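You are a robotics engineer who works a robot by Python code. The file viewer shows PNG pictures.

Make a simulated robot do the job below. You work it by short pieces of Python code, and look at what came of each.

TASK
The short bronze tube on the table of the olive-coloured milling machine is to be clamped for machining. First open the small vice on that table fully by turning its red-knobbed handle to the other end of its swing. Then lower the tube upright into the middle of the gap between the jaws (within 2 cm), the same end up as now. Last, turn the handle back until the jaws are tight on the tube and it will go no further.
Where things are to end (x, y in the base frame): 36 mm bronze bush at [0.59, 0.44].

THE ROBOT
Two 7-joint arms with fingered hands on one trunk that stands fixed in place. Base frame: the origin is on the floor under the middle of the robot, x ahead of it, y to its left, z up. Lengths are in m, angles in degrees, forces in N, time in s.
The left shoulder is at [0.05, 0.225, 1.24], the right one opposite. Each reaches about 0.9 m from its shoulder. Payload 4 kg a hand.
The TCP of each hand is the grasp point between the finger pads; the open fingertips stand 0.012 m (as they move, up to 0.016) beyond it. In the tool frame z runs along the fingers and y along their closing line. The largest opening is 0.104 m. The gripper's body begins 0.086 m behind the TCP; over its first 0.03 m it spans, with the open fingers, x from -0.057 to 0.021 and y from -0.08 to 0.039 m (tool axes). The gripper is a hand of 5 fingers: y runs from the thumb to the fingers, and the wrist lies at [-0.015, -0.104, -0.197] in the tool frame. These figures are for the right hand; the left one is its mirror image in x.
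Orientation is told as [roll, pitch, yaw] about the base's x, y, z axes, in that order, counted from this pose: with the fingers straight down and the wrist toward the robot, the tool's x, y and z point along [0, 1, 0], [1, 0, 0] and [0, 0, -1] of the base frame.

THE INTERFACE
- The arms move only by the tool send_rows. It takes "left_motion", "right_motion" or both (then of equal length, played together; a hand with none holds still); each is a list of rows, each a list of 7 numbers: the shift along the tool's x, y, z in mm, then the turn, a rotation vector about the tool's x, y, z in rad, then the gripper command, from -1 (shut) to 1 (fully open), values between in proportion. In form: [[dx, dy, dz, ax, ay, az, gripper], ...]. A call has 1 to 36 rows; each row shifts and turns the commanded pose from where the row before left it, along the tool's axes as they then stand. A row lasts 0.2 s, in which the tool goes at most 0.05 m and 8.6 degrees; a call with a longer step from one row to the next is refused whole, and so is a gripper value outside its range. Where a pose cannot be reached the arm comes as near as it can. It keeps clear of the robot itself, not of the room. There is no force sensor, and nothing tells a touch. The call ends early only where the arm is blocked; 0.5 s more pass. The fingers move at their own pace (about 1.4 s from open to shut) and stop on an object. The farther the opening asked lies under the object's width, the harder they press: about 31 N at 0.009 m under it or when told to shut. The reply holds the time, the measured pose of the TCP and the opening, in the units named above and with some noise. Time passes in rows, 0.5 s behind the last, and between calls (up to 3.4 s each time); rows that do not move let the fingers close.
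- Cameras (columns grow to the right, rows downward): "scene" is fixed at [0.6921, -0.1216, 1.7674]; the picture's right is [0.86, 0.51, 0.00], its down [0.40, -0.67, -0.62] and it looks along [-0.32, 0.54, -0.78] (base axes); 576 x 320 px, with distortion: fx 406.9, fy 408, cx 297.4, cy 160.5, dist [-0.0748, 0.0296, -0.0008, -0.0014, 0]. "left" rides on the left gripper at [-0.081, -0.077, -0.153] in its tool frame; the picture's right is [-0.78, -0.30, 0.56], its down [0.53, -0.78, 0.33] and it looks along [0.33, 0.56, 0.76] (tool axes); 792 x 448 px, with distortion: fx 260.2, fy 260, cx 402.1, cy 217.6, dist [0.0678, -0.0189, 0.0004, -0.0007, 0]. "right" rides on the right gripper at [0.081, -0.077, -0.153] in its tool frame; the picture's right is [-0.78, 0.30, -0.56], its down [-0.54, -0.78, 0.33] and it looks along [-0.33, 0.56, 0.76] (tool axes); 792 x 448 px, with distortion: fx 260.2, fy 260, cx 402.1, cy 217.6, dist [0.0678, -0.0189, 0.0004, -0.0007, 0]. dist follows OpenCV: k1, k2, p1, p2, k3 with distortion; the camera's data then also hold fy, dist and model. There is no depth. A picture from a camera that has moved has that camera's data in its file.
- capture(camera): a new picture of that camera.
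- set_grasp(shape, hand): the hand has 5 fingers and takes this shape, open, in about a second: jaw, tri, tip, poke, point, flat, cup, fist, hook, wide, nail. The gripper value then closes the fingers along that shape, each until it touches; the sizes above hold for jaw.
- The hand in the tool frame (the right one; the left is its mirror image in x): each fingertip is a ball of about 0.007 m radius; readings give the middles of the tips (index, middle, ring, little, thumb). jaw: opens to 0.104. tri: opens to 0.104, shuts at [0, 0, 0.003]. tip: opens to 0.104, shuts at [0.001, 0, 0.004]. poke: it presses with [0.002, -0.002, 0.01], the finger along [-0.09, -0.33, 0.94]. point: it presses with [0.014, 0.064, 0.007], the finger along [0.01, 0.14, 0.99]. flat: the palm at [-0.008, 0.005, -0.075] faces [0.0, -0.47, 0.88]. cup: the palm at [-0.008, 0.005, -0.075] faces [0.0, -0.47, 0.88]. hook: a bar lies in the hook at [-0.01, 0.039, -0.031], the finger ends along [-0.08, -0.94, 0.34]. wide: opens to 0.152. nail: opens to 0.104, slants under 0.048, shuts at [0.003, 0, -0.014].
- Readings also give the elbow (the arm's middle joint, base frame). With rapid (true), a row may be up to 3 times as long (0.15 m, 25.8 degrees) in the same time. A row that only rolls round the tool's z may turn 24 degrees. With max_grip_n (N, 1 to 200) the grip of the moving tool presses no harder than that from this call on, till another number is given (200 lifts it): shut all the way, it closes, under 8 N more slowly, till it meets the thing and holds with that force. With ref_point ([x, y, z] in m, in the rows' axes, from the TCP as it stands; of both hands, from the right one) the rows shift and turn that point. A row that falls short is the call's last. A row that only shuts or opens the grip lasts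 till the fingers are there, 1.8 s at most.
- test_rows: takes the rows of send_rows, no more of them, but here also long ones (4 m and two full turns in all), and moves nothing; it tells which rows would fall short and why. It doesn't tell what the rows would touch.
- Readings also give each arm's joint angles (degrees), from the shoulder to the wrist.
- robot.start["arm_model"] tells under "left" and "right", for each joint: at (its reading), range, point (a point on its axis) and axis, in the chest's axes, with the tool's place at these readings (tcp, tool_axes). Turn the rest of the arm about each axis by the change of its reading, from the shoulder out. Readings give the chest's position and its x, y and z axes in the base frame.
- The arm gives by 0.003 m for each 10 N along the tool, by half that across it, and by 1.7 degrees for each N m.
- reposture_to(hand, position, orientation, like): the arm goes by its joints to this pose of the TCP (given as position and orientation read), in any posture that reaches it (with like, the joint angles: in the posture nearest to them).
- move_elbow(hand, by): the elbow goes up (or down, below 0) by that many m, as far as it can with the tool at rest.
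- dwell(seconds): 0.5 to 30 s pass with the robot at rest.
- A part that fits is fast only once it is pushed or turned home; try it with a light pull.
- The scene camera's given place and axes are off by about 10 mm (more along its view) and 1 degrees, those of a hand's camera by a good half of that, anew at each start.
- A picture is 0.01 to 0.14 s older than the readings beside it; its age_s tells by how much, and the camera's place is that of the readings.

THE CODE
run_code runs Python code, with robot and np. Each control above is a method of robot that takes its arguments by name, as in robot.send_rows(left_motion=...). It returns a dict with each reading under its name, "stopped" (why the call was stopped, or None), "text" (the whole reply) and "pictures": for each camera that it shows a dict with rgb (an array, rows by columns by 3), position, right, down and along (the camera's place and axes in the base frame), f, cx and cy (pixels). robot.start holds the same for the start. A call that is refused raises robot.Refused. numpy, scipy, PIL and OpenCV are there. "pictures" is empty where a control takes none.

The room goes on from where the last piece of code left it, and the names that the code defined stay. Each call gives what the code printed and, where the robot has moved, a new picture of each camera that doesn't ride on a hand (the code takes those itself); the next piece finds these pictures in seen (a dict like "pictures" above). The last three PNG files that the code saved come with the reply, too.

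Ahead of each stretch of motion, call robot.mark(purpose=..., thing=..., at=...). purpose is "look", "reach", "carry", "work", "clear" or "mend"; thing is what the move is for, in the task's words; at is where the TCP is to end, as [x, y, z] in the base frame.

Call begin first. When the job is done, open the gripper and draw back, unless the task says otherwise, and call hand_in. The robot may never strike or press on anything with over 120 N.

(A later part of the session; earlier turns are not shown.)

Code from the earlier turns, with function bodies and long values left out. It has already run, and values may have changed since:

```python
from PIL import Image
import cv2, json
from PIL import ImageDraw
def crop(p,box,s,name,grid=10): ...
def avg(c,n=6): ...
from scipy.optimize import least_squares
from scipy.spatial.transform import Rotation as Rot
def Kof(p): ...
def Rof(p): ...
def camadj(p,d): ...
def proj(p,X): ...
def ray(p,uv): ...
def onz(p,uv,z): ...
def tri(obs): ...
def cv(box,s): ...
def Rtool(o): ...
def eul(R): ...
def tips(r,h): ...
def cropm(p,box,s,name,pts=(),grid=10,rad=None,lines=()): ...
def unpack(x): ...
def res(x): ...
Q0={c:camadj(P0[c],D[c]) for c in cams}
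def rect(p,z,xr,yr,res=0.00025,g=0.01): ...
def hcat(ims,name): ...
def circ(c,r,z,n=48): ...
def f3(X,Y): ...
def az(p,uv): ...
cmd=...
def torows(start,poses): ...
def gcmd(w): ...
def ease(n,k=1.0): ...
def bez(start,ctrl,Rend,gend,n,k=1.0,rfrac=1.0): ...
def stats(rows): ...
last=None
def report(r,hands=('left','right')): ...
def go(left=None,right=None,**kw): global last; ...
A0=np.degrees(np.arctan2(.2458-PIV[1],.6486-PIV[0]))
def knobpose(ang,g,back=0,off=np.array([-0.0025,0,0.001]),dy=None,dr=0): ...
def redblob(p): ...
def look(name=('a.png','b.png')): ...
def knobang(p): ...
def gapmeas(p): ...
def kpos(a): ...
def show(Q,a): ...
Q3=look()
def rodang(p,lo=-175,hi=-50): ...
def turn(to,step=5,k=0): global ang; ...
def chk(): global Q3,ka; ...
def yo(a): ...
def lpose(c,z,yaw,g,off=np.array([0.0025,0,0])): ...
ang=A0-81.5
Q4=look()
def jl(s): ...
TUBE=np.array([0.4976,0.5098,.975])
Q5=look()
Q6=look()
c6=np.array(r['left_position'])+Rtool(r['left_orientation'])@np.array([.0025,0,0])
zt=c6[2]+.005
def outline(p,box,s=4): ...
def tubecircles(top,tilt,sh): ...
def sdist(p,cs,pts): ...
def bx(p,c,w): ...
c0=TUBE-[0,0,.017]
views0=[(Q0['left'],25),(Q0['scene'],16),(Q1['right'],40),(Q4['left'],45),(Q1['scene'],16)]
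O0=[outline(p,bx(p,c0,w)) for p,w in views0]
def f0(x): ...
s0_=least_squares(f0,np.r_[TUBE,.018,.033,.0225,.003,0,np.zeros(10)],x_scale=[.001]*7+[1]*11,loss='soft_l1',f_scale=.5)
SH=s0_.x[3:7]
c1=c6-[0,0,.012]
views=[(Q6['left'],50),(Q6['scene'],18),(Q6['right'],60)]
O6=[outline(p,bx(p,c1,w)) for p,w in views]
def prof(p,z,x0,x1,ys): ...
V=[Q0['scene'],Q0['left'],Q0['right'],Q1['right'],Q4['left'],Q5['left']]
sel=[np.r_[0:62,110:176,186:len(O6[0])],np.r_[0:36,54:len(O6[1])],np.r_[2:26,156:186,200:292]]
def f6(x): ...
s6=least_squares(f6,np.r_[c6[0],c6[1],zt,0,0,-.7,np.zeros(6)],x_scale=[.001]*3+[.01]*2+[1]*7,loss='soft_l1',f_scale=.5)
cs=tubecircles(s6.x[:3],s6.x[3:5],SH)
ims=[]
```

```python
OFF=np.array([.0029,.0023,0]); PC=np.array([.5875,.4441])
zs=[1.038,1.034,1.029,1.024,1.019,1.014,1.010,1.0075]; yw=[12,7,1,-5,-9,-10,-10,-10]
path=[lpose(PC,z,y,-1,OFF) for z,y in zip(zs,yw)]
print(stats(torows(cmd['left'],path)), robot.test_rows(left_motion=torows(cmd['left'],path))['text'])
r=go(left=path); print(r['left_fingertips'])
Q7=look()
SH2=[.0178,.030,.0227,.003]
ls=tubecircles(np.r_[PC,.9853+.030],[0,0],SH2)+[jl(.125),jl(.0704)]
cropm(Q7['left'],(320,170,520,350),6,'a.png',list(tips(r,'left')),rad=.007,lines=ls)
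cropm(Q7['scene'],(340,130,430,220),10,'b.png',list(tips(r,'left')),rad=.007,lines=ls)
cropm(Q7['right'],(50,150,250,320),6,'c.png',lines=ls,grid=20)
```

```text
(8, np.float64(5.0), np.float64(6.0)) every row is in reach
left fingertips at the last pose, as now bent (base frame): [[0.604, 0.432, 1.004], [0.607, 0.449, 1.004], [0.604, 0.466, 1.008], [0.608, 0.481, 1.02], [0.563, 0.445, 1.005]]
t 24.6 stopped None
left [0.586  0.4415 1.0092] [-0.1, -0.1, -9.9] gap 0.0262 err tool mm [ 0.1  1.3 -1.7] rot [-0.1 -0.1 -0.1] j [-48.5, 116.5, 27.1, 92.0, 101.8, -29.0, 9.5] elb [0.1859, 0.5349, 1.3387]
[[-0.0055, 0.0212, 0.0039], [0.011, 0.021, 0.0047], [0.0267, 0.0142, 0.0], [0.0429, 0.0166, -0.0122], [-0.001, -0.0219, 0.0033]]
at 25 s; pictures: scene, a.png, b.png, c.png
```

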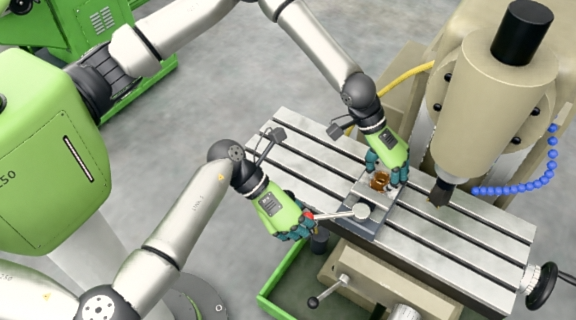

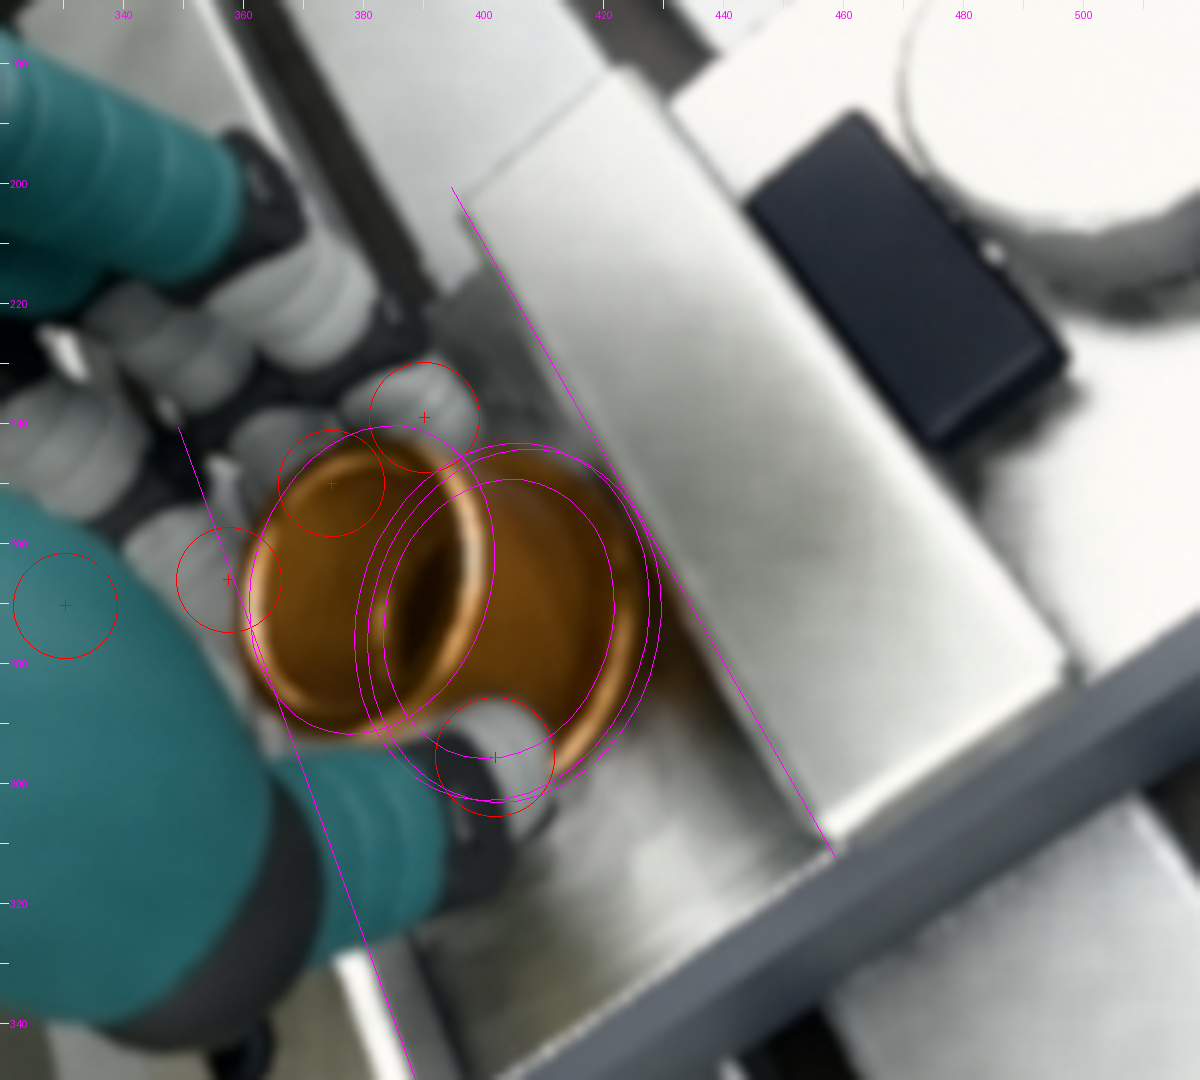

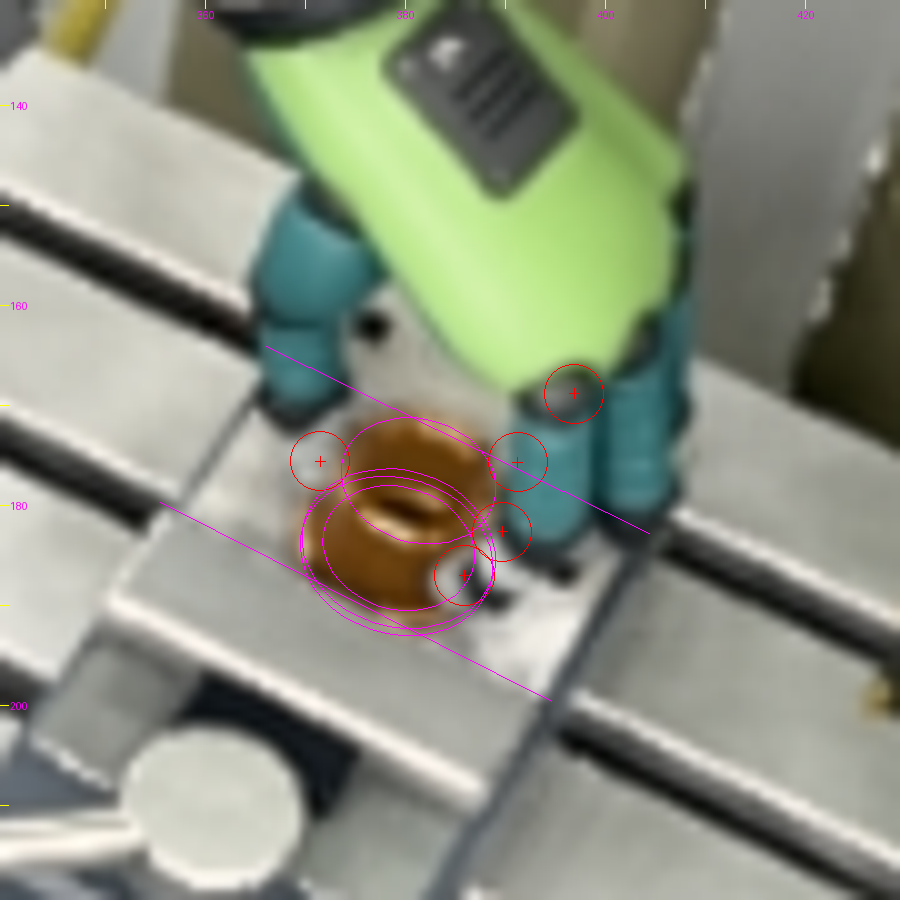

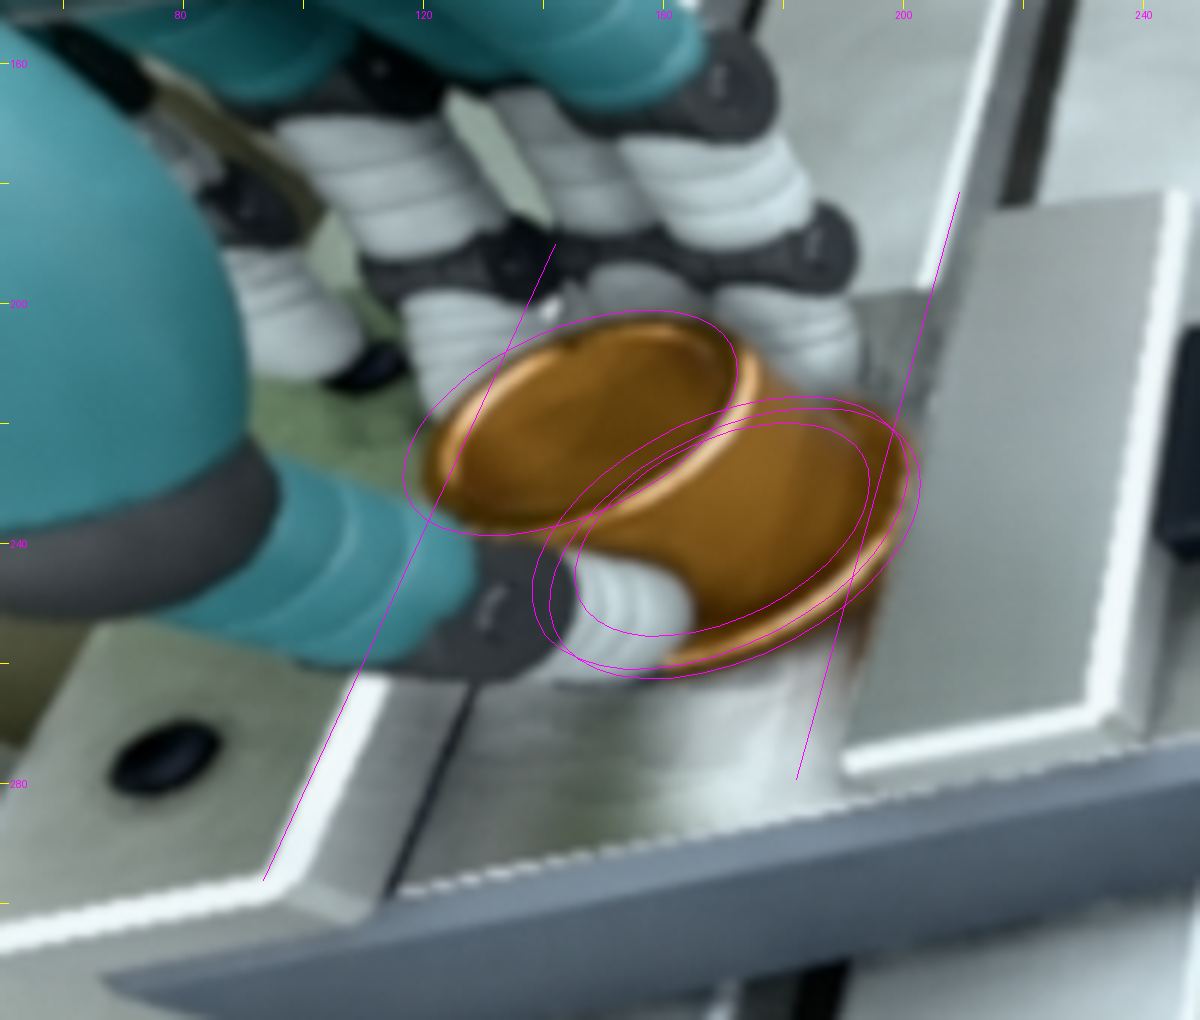

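```python
r=go(left=[lpose(PC,z,-10,-1,OFF) for z in [1.0055,1.004]]); print(r['left_fingertips'])
Q8=look()
print(Q7['left']['position'],Q8['left']['position'])
cropm(Q8['left'],(320,170,520,350),6,'a.png',list(tips(r,'left')),rad=.007,lines=ls)
cropm(Q8['right'],(50,150,250,320),6,'c.png',lines=ls,grid=20)
```

```text
t 25.1 stopped None
left [0.5856 0.4421 1.0093] [0.0, -0.3, -9.9] gap 0.0265 err tool mm [ 0.6  0.8 -5.3] rot [-0.3  0.  -0.1] j [-48.6, 116.6, 27.0, 92.1, 101.5, -28.7, 9.7] elb [0.1859, 0.5349, 1.3387]
[[-0.0057, 0.0196, 0.0043], [0.0111, 0.0205, 0.0036], [0.0267, 0.0142, 0.0], [0.0429, 0.0166, -0.0122], [-0.0002, -0.0229, 0.0023]]
[0.4956 0.3697 1.1578] [0.4948 0.3687 1.1564]
at 25 s; pictures: scene, a.png, c.png
```

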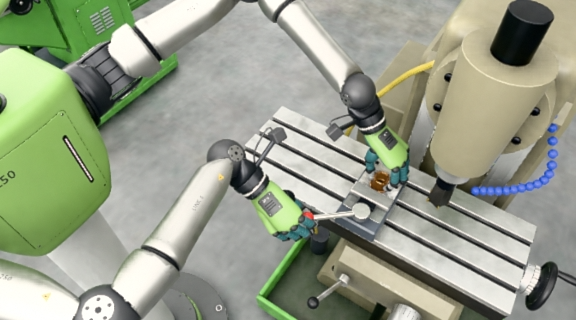

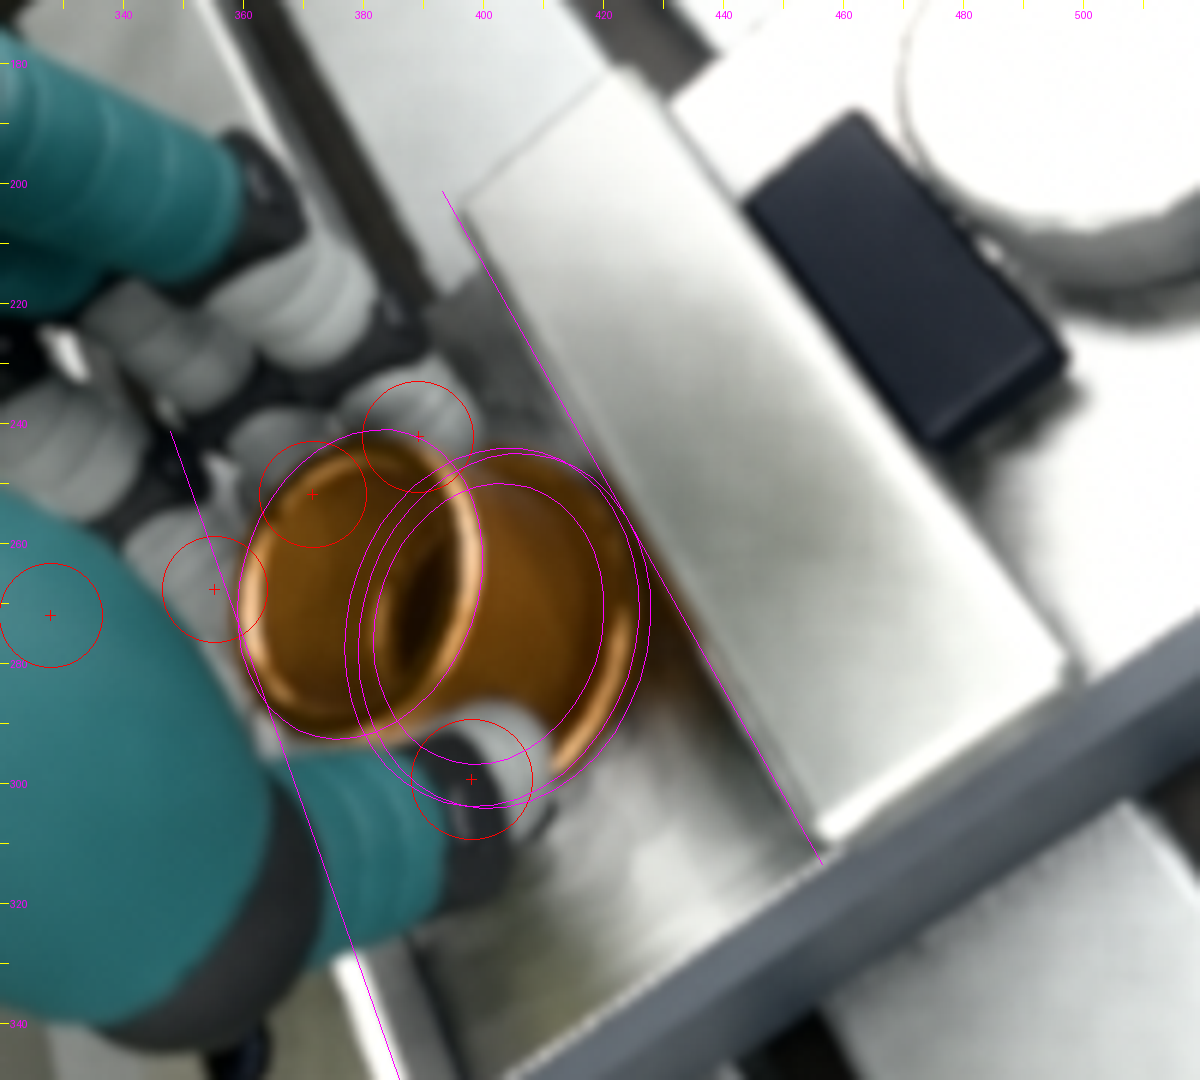

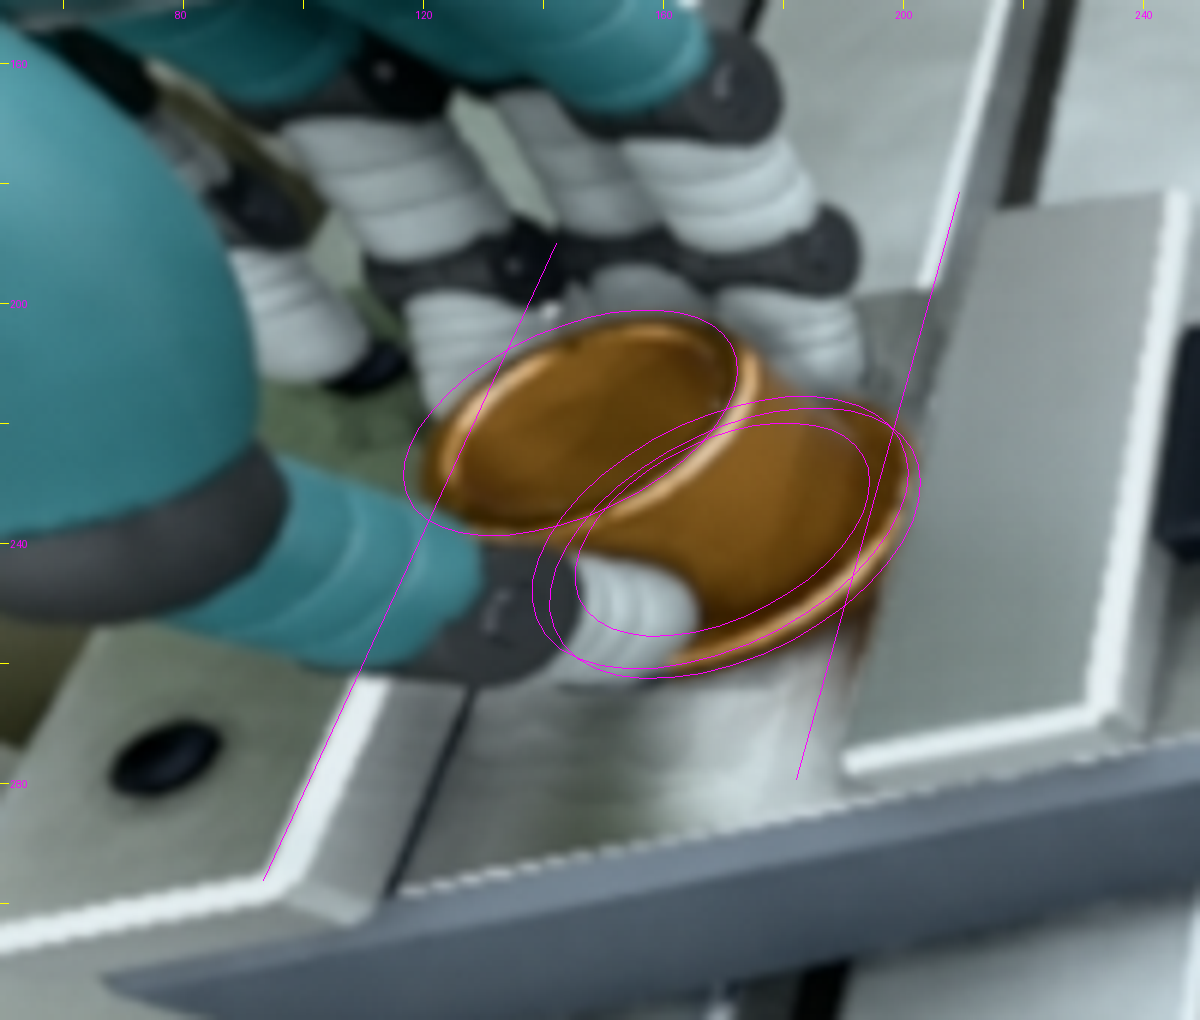

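```python
g=gcmd(.058)
rel=[lpose(PC,1.008,-10,g,OFF),lpose(PC,1.0085,-10,g,OFF),lpose(PC,1.0085,-10,g,OFF),lpose(PC,1.0085,-10,g,OFF)]
END=np.array([.475,.505,1.11]); s0=rel[-1][0]
path=rel+bez(rel[-1],[s0+[0,0,.075],s0+[-.02,.01,.10],END],Rtool([0,0,15]),1.0,11,k=.8)
# keep the opening and the heading until the tips are over the tube's top
out=[]
for p,R,gg in path:
    u=np.clip((p[2]-1.035)/(END[2]-1.035),0,1); out.append((p,Rtool([0,0,-10+25*u]),g+(1-g)*u))
print(stats(torows(cmd['left'],out))); print(np.array([o[0] for o in out]))
robot.mark(purpose='clear',thing='short bronze tube',at=[float(v) for v in END])
r=go(left=out,max_grip_n=200)
Q9=look()
cropm(Q9['left'],(420,100,720,330),5,'a.png',lines=ls[:1]+ls[3:])
cropm(Q9['right'],(50,150,330,320),5,'c.png',grid=20)
print(gapmeas(Q9['left']),A0-knobang(Q9['right'])[0])
```

```text
(15, np.float64(23.5), np.float64(5.9))
[[0.5847 0.4416 1.008 ]
 [0.5847 0.4416 1.0085]
 [0.5847 0.4416 1.0085]
 [0.5847 0.4416 1.0085]
 [0.5847 0.4417 1.0161]
 [0.5841 0.442  1.0295]
 [0.5822 0.443  1.0465]
 [0.5777 0.4454 1.0641]
 [0.5694 0.45   1.0801]
 [0.5565 0.4573 1.0926]
 [0.5393 0.4672 1.1012]
 [0.5194 0.4788 1.1063]
 [0.4998 0.4903 1.1088]
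 [0.484  0.4996 1.1098]
 [0.475  0.505  1.11  ]]
t 28.5 stopped None
left [0.4749 0.505  1.1108] [0.0, -0.1, 15.1] gap 0.0972 err tool mm [ 0.  -0.1 -0.8] rot [-0.1  0.  -0.1] j [15.6, 104.2, -14.6, 110.4, 81.0, -55.9, 38.9] elb [0.0461, 0.5679, 1.3235]
(np.float64(0.0712), np.float64(0.1268), np.float64(0.0556)) 77.9531547154033
at 29 s; pictures: scene, a.png, c.png
```

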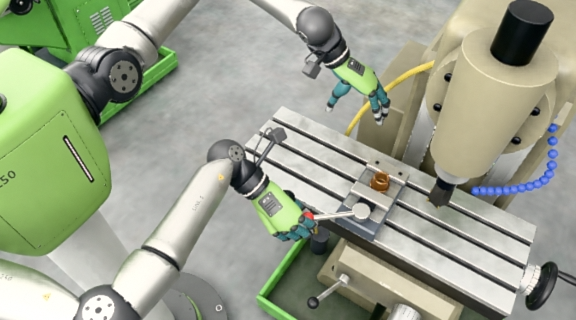

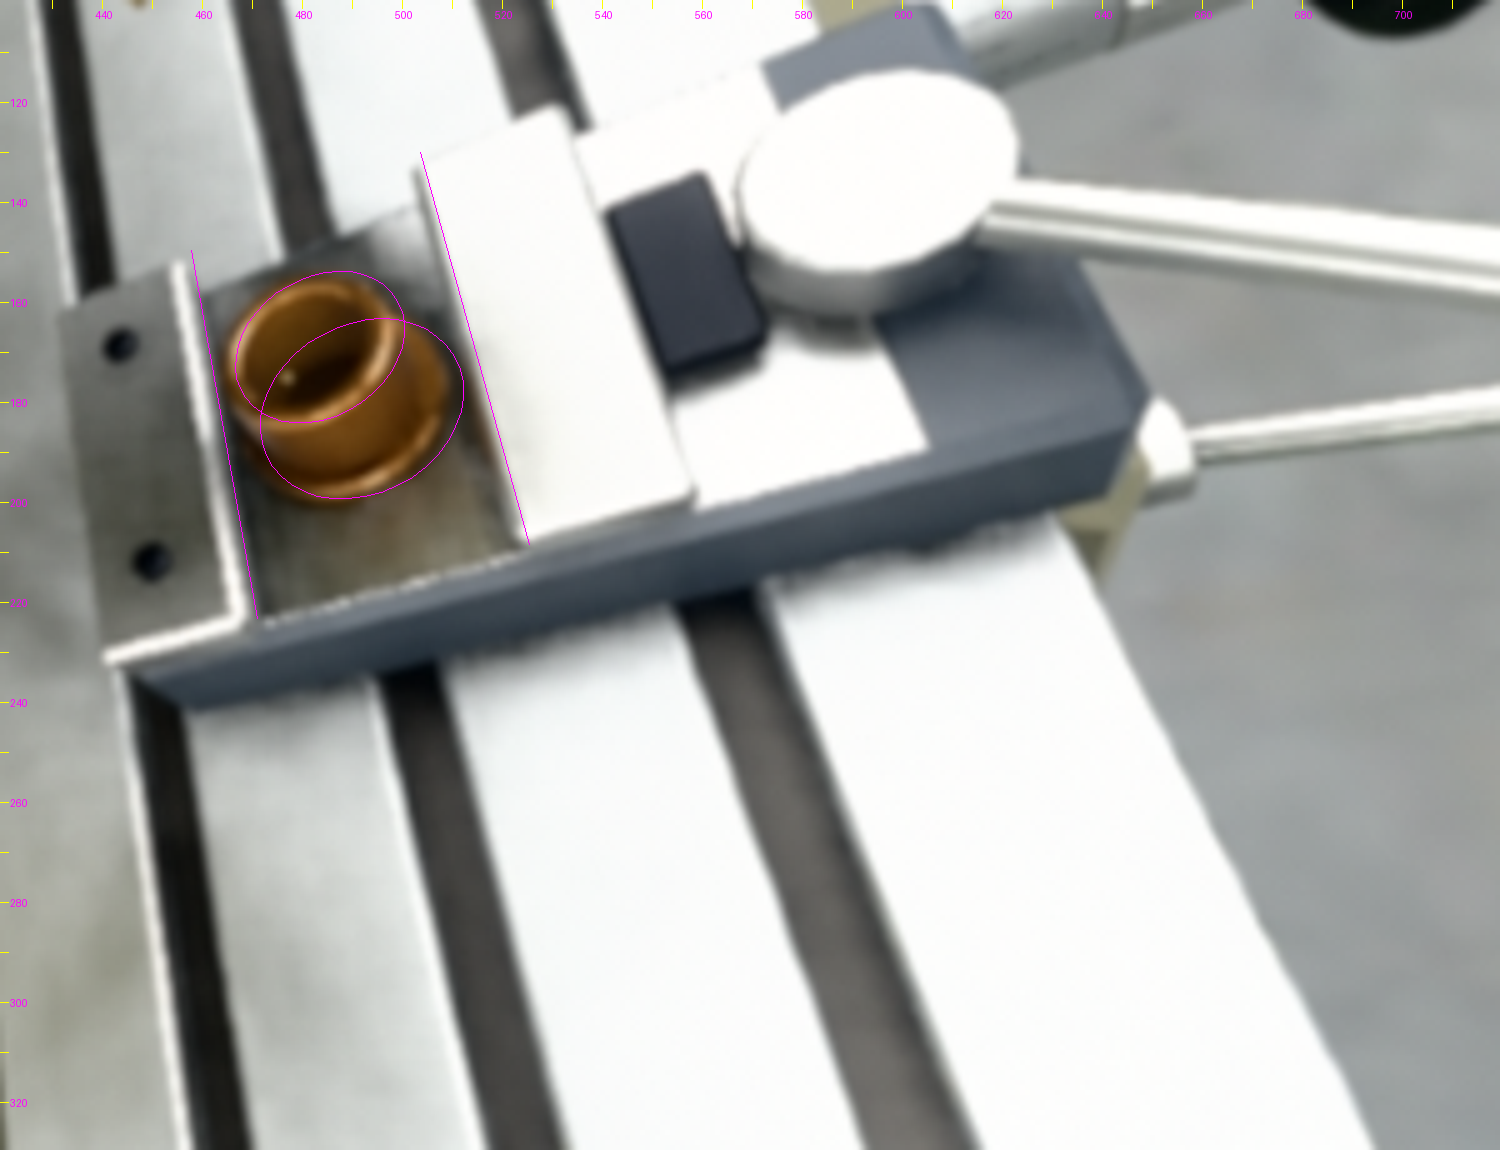

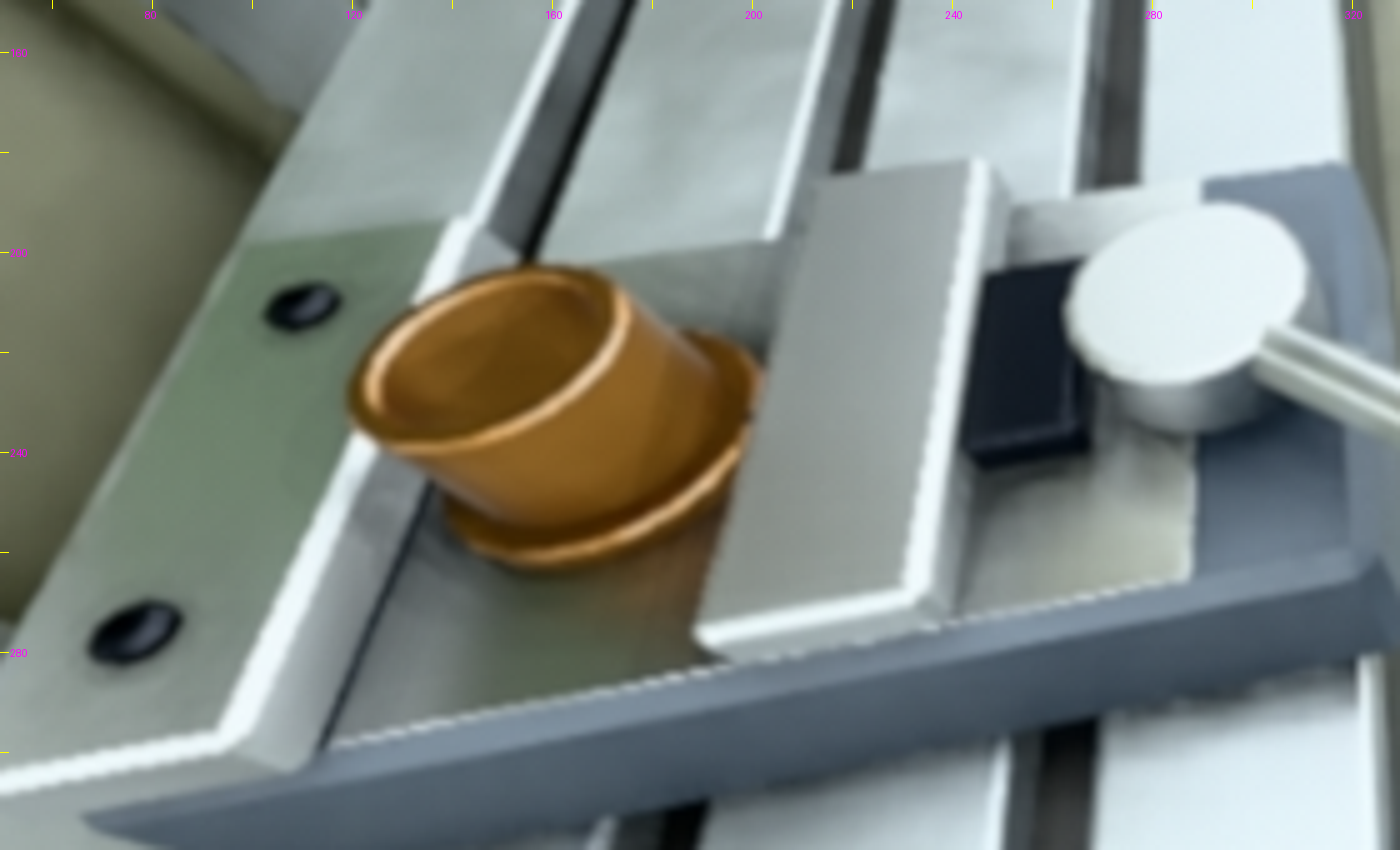

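```python
def chk():
    global Q3,ka
    Q3=look(); a=knobang(Q3['right']); ka=a[0]; print('hand',round(A0-ang,1),'handle',round(A0-a[0],1),a[1],'rod(left cam)',round(A0-rodang(Q3['left'],a[0]-15,a[0]+15),1),gapmeas(Q3['left'])); return a[0]
robot.mark(purpose='work',thing='red-knobbed handle of the vice',at=[float(v) for v in knobpose(A0-27,0)[0]])
turn(A0-38,4.5,k=.5); a=chk()
cropm(Q3['left'],(420,60,792,330),4,'a.png')
cropm(Q3['right'],(100,100,560,400),3,'b.png',[kpos(a)]+list(tips(last,'right')),grid=20,rad=.007)
```

```text
t 31.8 stopped None
right [0.5718 0.2295 1.0144] [34.8, 0.6, -0.6] gap 0.0104 err tool mm [-2.2 -0.9  6.2] rot [ 0.5 -0.2  0.3] j [81.8, 1.9, -91.9, 82.8, 42.4, -55.2, 107.9] elb [0.3969, -0.2161, 1.1898]
 tips [[0.0088, 0.0137, 0.0049], [-0.0111, 0.0088, 0.0036], [-0.0273, 0.0072, 0.0], [-0.043, 0.0095, -0.011], [-0.0017, -0.0115, 0.0009]]
hand 38.0 handle 34.6 0.123 rod(left cam) 34.1 (np.float64(0.0778), np.float64(0.1246), np.float64(0.0468))
at 33 s; pictures: scene, a.png, b.png
```

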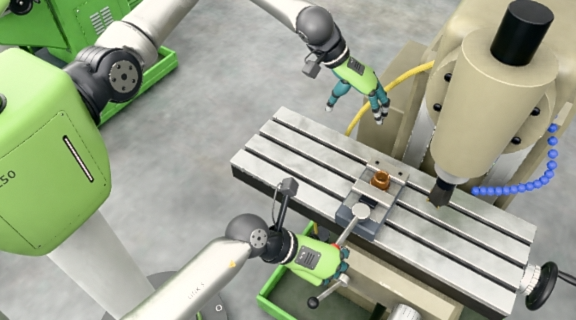

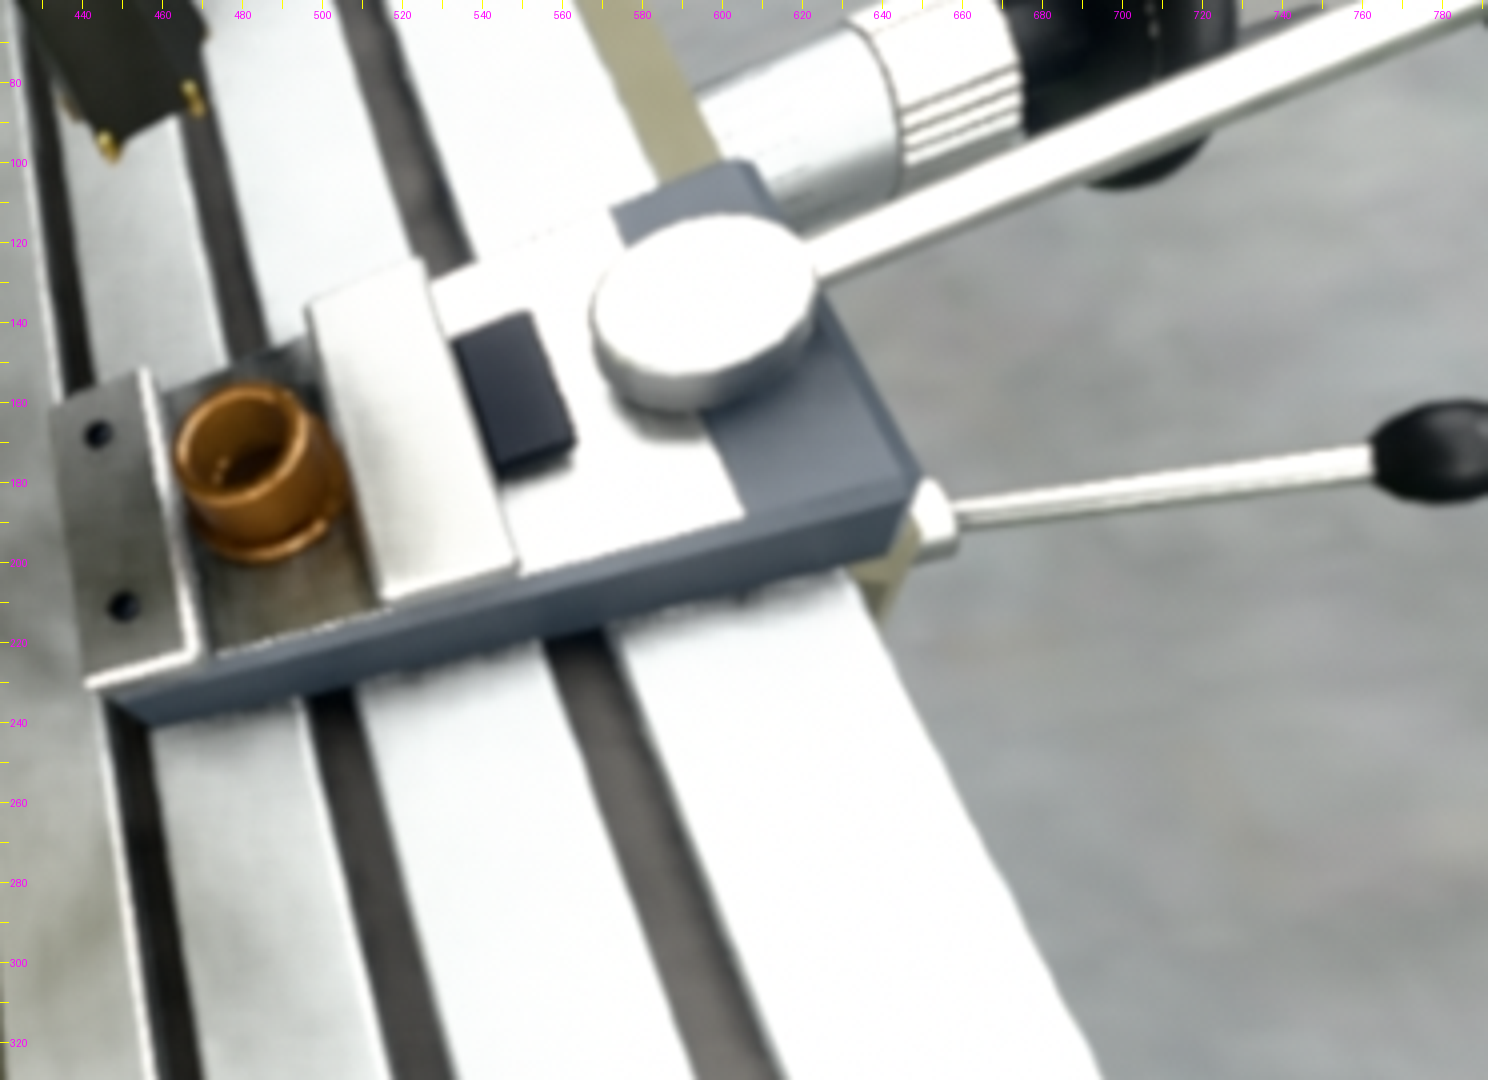

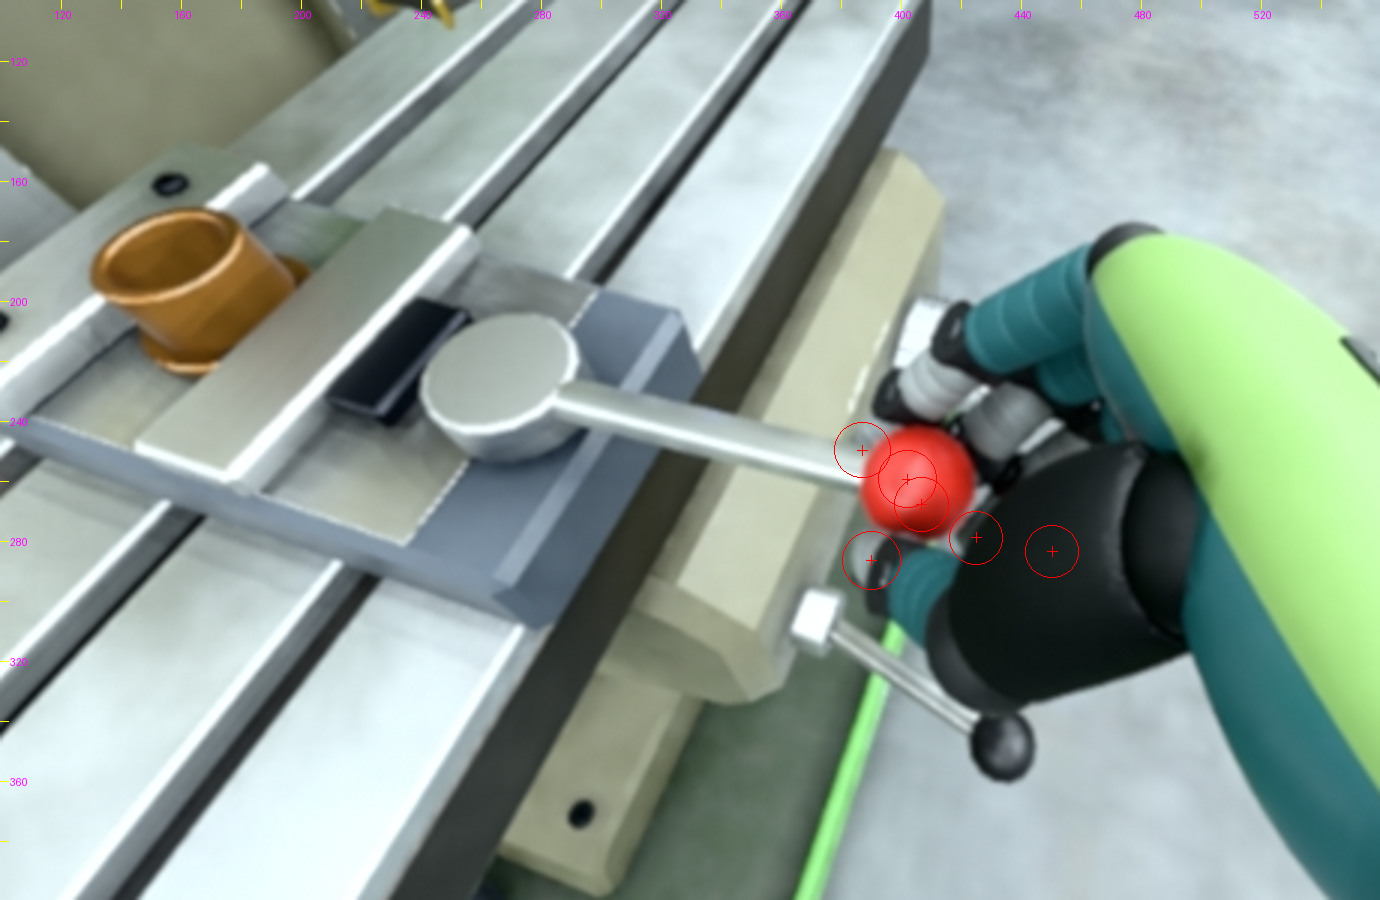

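```python
for d in [34,30,26,22,18,14]:
    prev=ka; r=turn(A0-d,2); a=chk()
    e=cmd['right'][1].T@(np.array(r['right_position'])-cmd['right'][0])
    if a-prev<2.0 or e[1]<-.005 or r['stopped']: break
cropm(Q3['left'],(420,100,640,250),7,'a.png')
cropm(Q3['right'],(100,100,560,400),3,'b.png',[kpos(a)]+list(tips(last,'right')),grid=20,rad=.007)
```

```text
t 35.2 stopped None
right [0.5784 0.2313 1.0132] [34.9, 0.6, 3.5] gap 0.0104 err tool mm [-1.  -2.4  8.5] rot [ 0.6 -0.1  0.2] j [82.6, 2.2, -92.6, 80.4, 46.5, -50.2, 102.2] elb [0.397, -0.2211, 1.1927]
 tips [[0.0055, 0.013, 0.0044], [-0.0108, 0.0122, 0.0042], [-0.0273, 0.0072, 0.0], [-0.043, 0.0095, -0.011], [-0.0037, -0.011, 0.0006]]
hand 34.0 handle 32.0 0.1214 rod(left cam) 30.8 (np.float64(0.0784), np.float64(0.1246), np.float64(0.0462))
t 37.1 stopped None
right [0.5865 0.2328 1.0145] [35.0, 0.7, 7.6] gap 0.0108 err tool mm [ 1.  -2.1  8.3] rot [ 0.7 -0.   0.2] j [82.8, 2.3, -92.5, 77.3, 51.8, -45.9, 94.3] elb [0.3996, -0.2208, 1.1932]
 tips [[0.0054, 0.0127, 0.0035], [-0.0108, 0.0122, 0.0042], [-0.0273, 0.0072, 0.0], [-0.043, 0.0095, -0.011], [-0.0057, -0.0108, 0.0002]]
hand 30.0 handle 28.0 0.1219 rod(left cam) 27.1 (np.float64(0.0792), np.float64(0.1246), np.float64(0.0454))
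t 39.2 stopped None
right [0.5926 0.2339 1.0126] [35.0, 0.7, 11.5] gap 0.0108 err tool mm [ 0.6 -3.8 10.4] rot [ 0.6 -0.   0.3] j [83.0, 2.1, -92.3, 73.8, 58.1, -42.3, 85.3] elb [0.4033, -0.2181, 1.1974]
 tips [[0.0054, 0.0127, 0.0035], [-0.0108, 0.0122, 0.0042], [-0.0273, 0.0072, 0.0], [-0.043, 0.0095, -0.011], [-0.0057, -0.0108, 0.0002]]
hand 26.0 handle 24.0 0.1201 rod(left cam) 23.3 (np.float64(0.08), np.float64(0.1248), np.float64(0.0448))
t 41.2 stopped None
right [0.6023 0.234  1.0145] [35.1, 0.6, 15.5] gap 0.0067 err tool mm [ 0.6 -2.2  8. ] rot [0.6 0.1 0.2] j [83.5, 1.5, -92.9, 69.8, 66.1, -38.6, 75.1] elb [0.4006, -0.2123, 1.1976]
 tips [[0.0069, 0.0118, 0.0035], [-0.0112, 0.0097, 0.0044], [-0.027, 0.0032, 0.0], [-0.043, 0.0047, -0.0126], [-0.0058, -0.0113, 0.0011]]
hand 22.0 handle 20.4 0.1218 rod(left cam) 20.0 (np.float64(0.0806), np.float64(0.1248), np.float64(0.0442))
t 43.4 stopped None
right [0.6109 0.2367 1.0149] [35.2, 0.6, 19.5] gap 0.0069 err tool mm [ 1.4 -1.1  8.1] rot [0.6 0.2 0.2] j [82.8, 0.4, -91.4, 65.1, 74.5, -37.4, 62.8] elb [0.3966, -0.2086, 1.1955]
 tips [[0.0069, 0.0118, 0.0035], [-0.0112, 0.0097, 0.0044], [-0.027, 0.0032, 0.0], [-0.043, 0.0047, -0.0126], [-0.0058, -0.0113, 0.0011]]
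hand 18.0 handle 16.5 0.1212 rod(left cam) 16.2 (np.float64(0.0818), np.float64(0.1248), np.float64(0.043))
t 46.0 stopped None
right [0.6156 0.2373 1.0142] [35.0, 0.6, 23.3] gap 0.0063 err tool mm [ 0.7 -4.4  8.5] rot [0.4 0.  0.4] j [81.7, -1.2, -89.1, 60.0, 81.7, -38.2, 50.4] elb [0.3955, -0.1976, 1.1892]
 tips [[0.0069, 0.0118, 0.0035], [-0.0113, 0.0083, 0.0044], [-0.027, 0.0032, 0.0], [-0.043, 0.0047, -0.0126], [-0.0059, -0.0135, 0.0023]]
hand 14.0 handle 13.3 0.1214 rod(left cam) 13.4 (np.float64(0.0826), np.float64(0.1248), np.float64(0.0422))
at 47 s; pictures: scene, a.png, b.png
```

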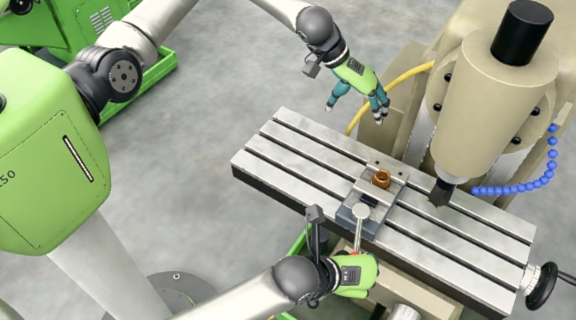

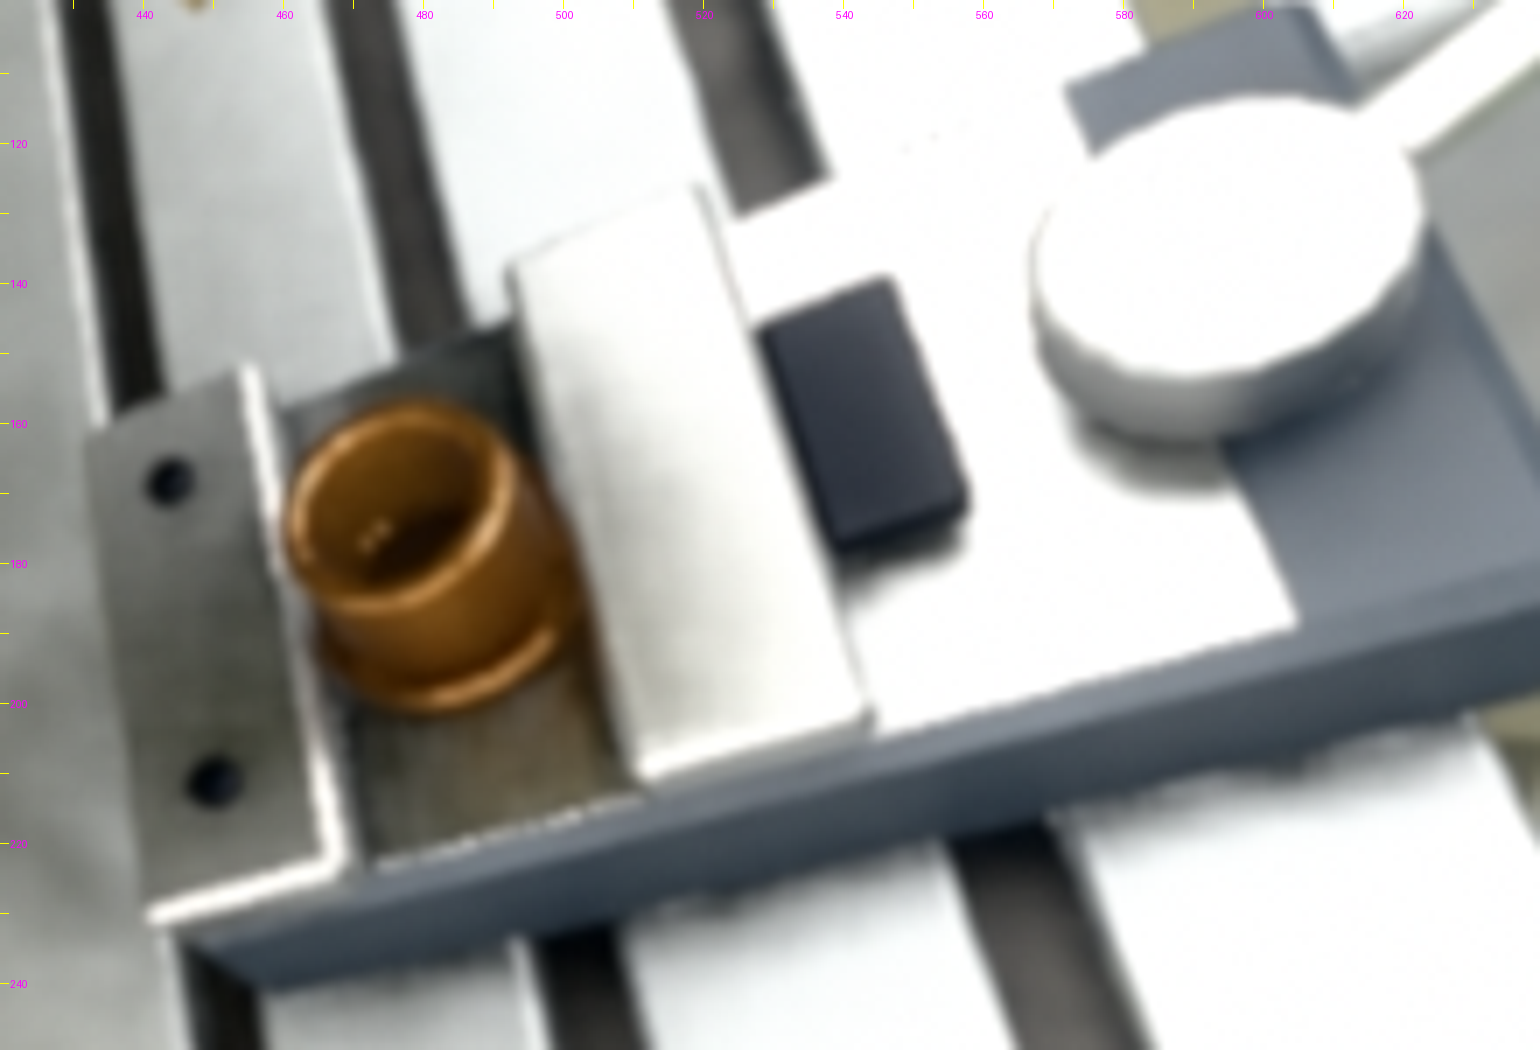

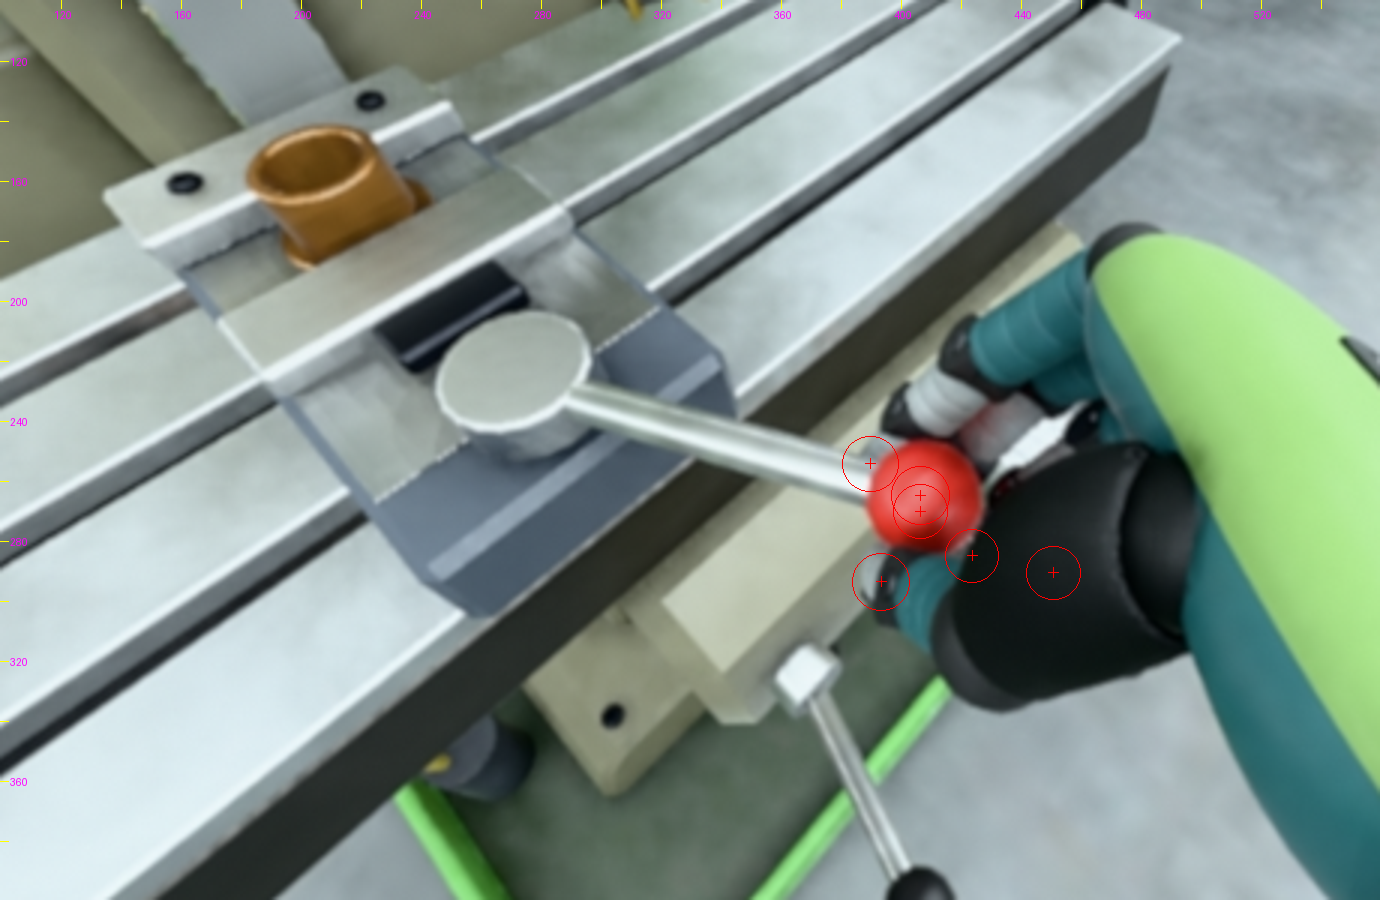

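```python
for d in [11,8,5,2]:
    prev=ka; r=turn(A0-d,1.5); a=chk()
    e=cmd['right'][1].T@(np.array(r['right_position'])-cmd['right'][0])
    if a-prev<1.0 or e[1]<-.0075 or r['stopped']: break
cropm(Q3['left'],(420,100,640,250),7,'a.png')
cropm(Q3['right'],(100,100,560,400),3,'b.png',[kpos(a)]+list(tips(last,'right')),grid=20,rad=.007)
```

```text
t 49.3 stopped None
right [0.6202 0.2391 1.0146] [34.8, 0.8, 26.5] gap 0.0061 err tool mm [ 1.2 -5.4  8.4] rot [ 0.7 -0.2  0.4] j [80.6, -2.7, -86.6, 55.6, 86.9, -39.8, 40.6] elb [0.3938, -0.1895, 1.1841]
 tips [[0.0051, 0.0096, 0.0042], [-0.0112, 0.0074, 0.0048], [-0.027, 0.0032, 0.0], [-0.043, 0.0047, -0.0126], [-0.0043, -0.0138, 0.0019]]
hand 11.0 handle 12.1 0.1211 rod(left cam) 11.7 (np.float64(0.0824), np.float64(0.1244), np.float64(0.042))
t 52.0 stopped None
right [0.6238 0.2414 1.0141] [35.2, 0.6, 30.1] gap 0.0051 err tool mm [ 1.8 -7.   9.4] rot [ 0.9  0.2 -0.2] j [79.2, -4.6, -83.2, 50.4, 91.8, -42.0, 30.0] elb [0.3935, -0.1762, 1.1788]
 tips [[0.0039, 0.0076, 0.0036], [-0.0113, 0.0055, 0.0027], [-0.027, 0.0032, 0.0], [-0.043, 0.0047, -0.0126], [-0.0039, -0.016, 0.0024]]
hand 8.0 handle 10.6 0.12 rod(left cam) 10.9 (np.float64(0.0826), np.float64(0.1244), np.float64(0.0418))
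t 54.6 stopped None
right [0.6276 0.2423 1.0127] [35.2, 0.7, 32.7] gap 0.0052 err tool mm [ 0.8 -9.1 10.4] rot [0.8 0.2 0.1] j [78.5, -7.0, -80.5, 44.9, 95.2, -44.5, 21.8] elb [0.3861, -0.1634, 1.1787]
 tips [[0.004, 0.0054, 0.0025], [-0.0115, 0.0027, 0.0027], [-0.027, 0.0032, 0.0], [-0.043, 0.0047, -0.0126], [-0.0026, -0.0186, 0.0033]]
hand 5.0 handle 10.2 0.1208 rod(left cam) 9.7 (np.float64(0.0834), np.float64(0.1252), np.float64(0.0418))
at 55 s; pictures: scene, a.png, b.png
```

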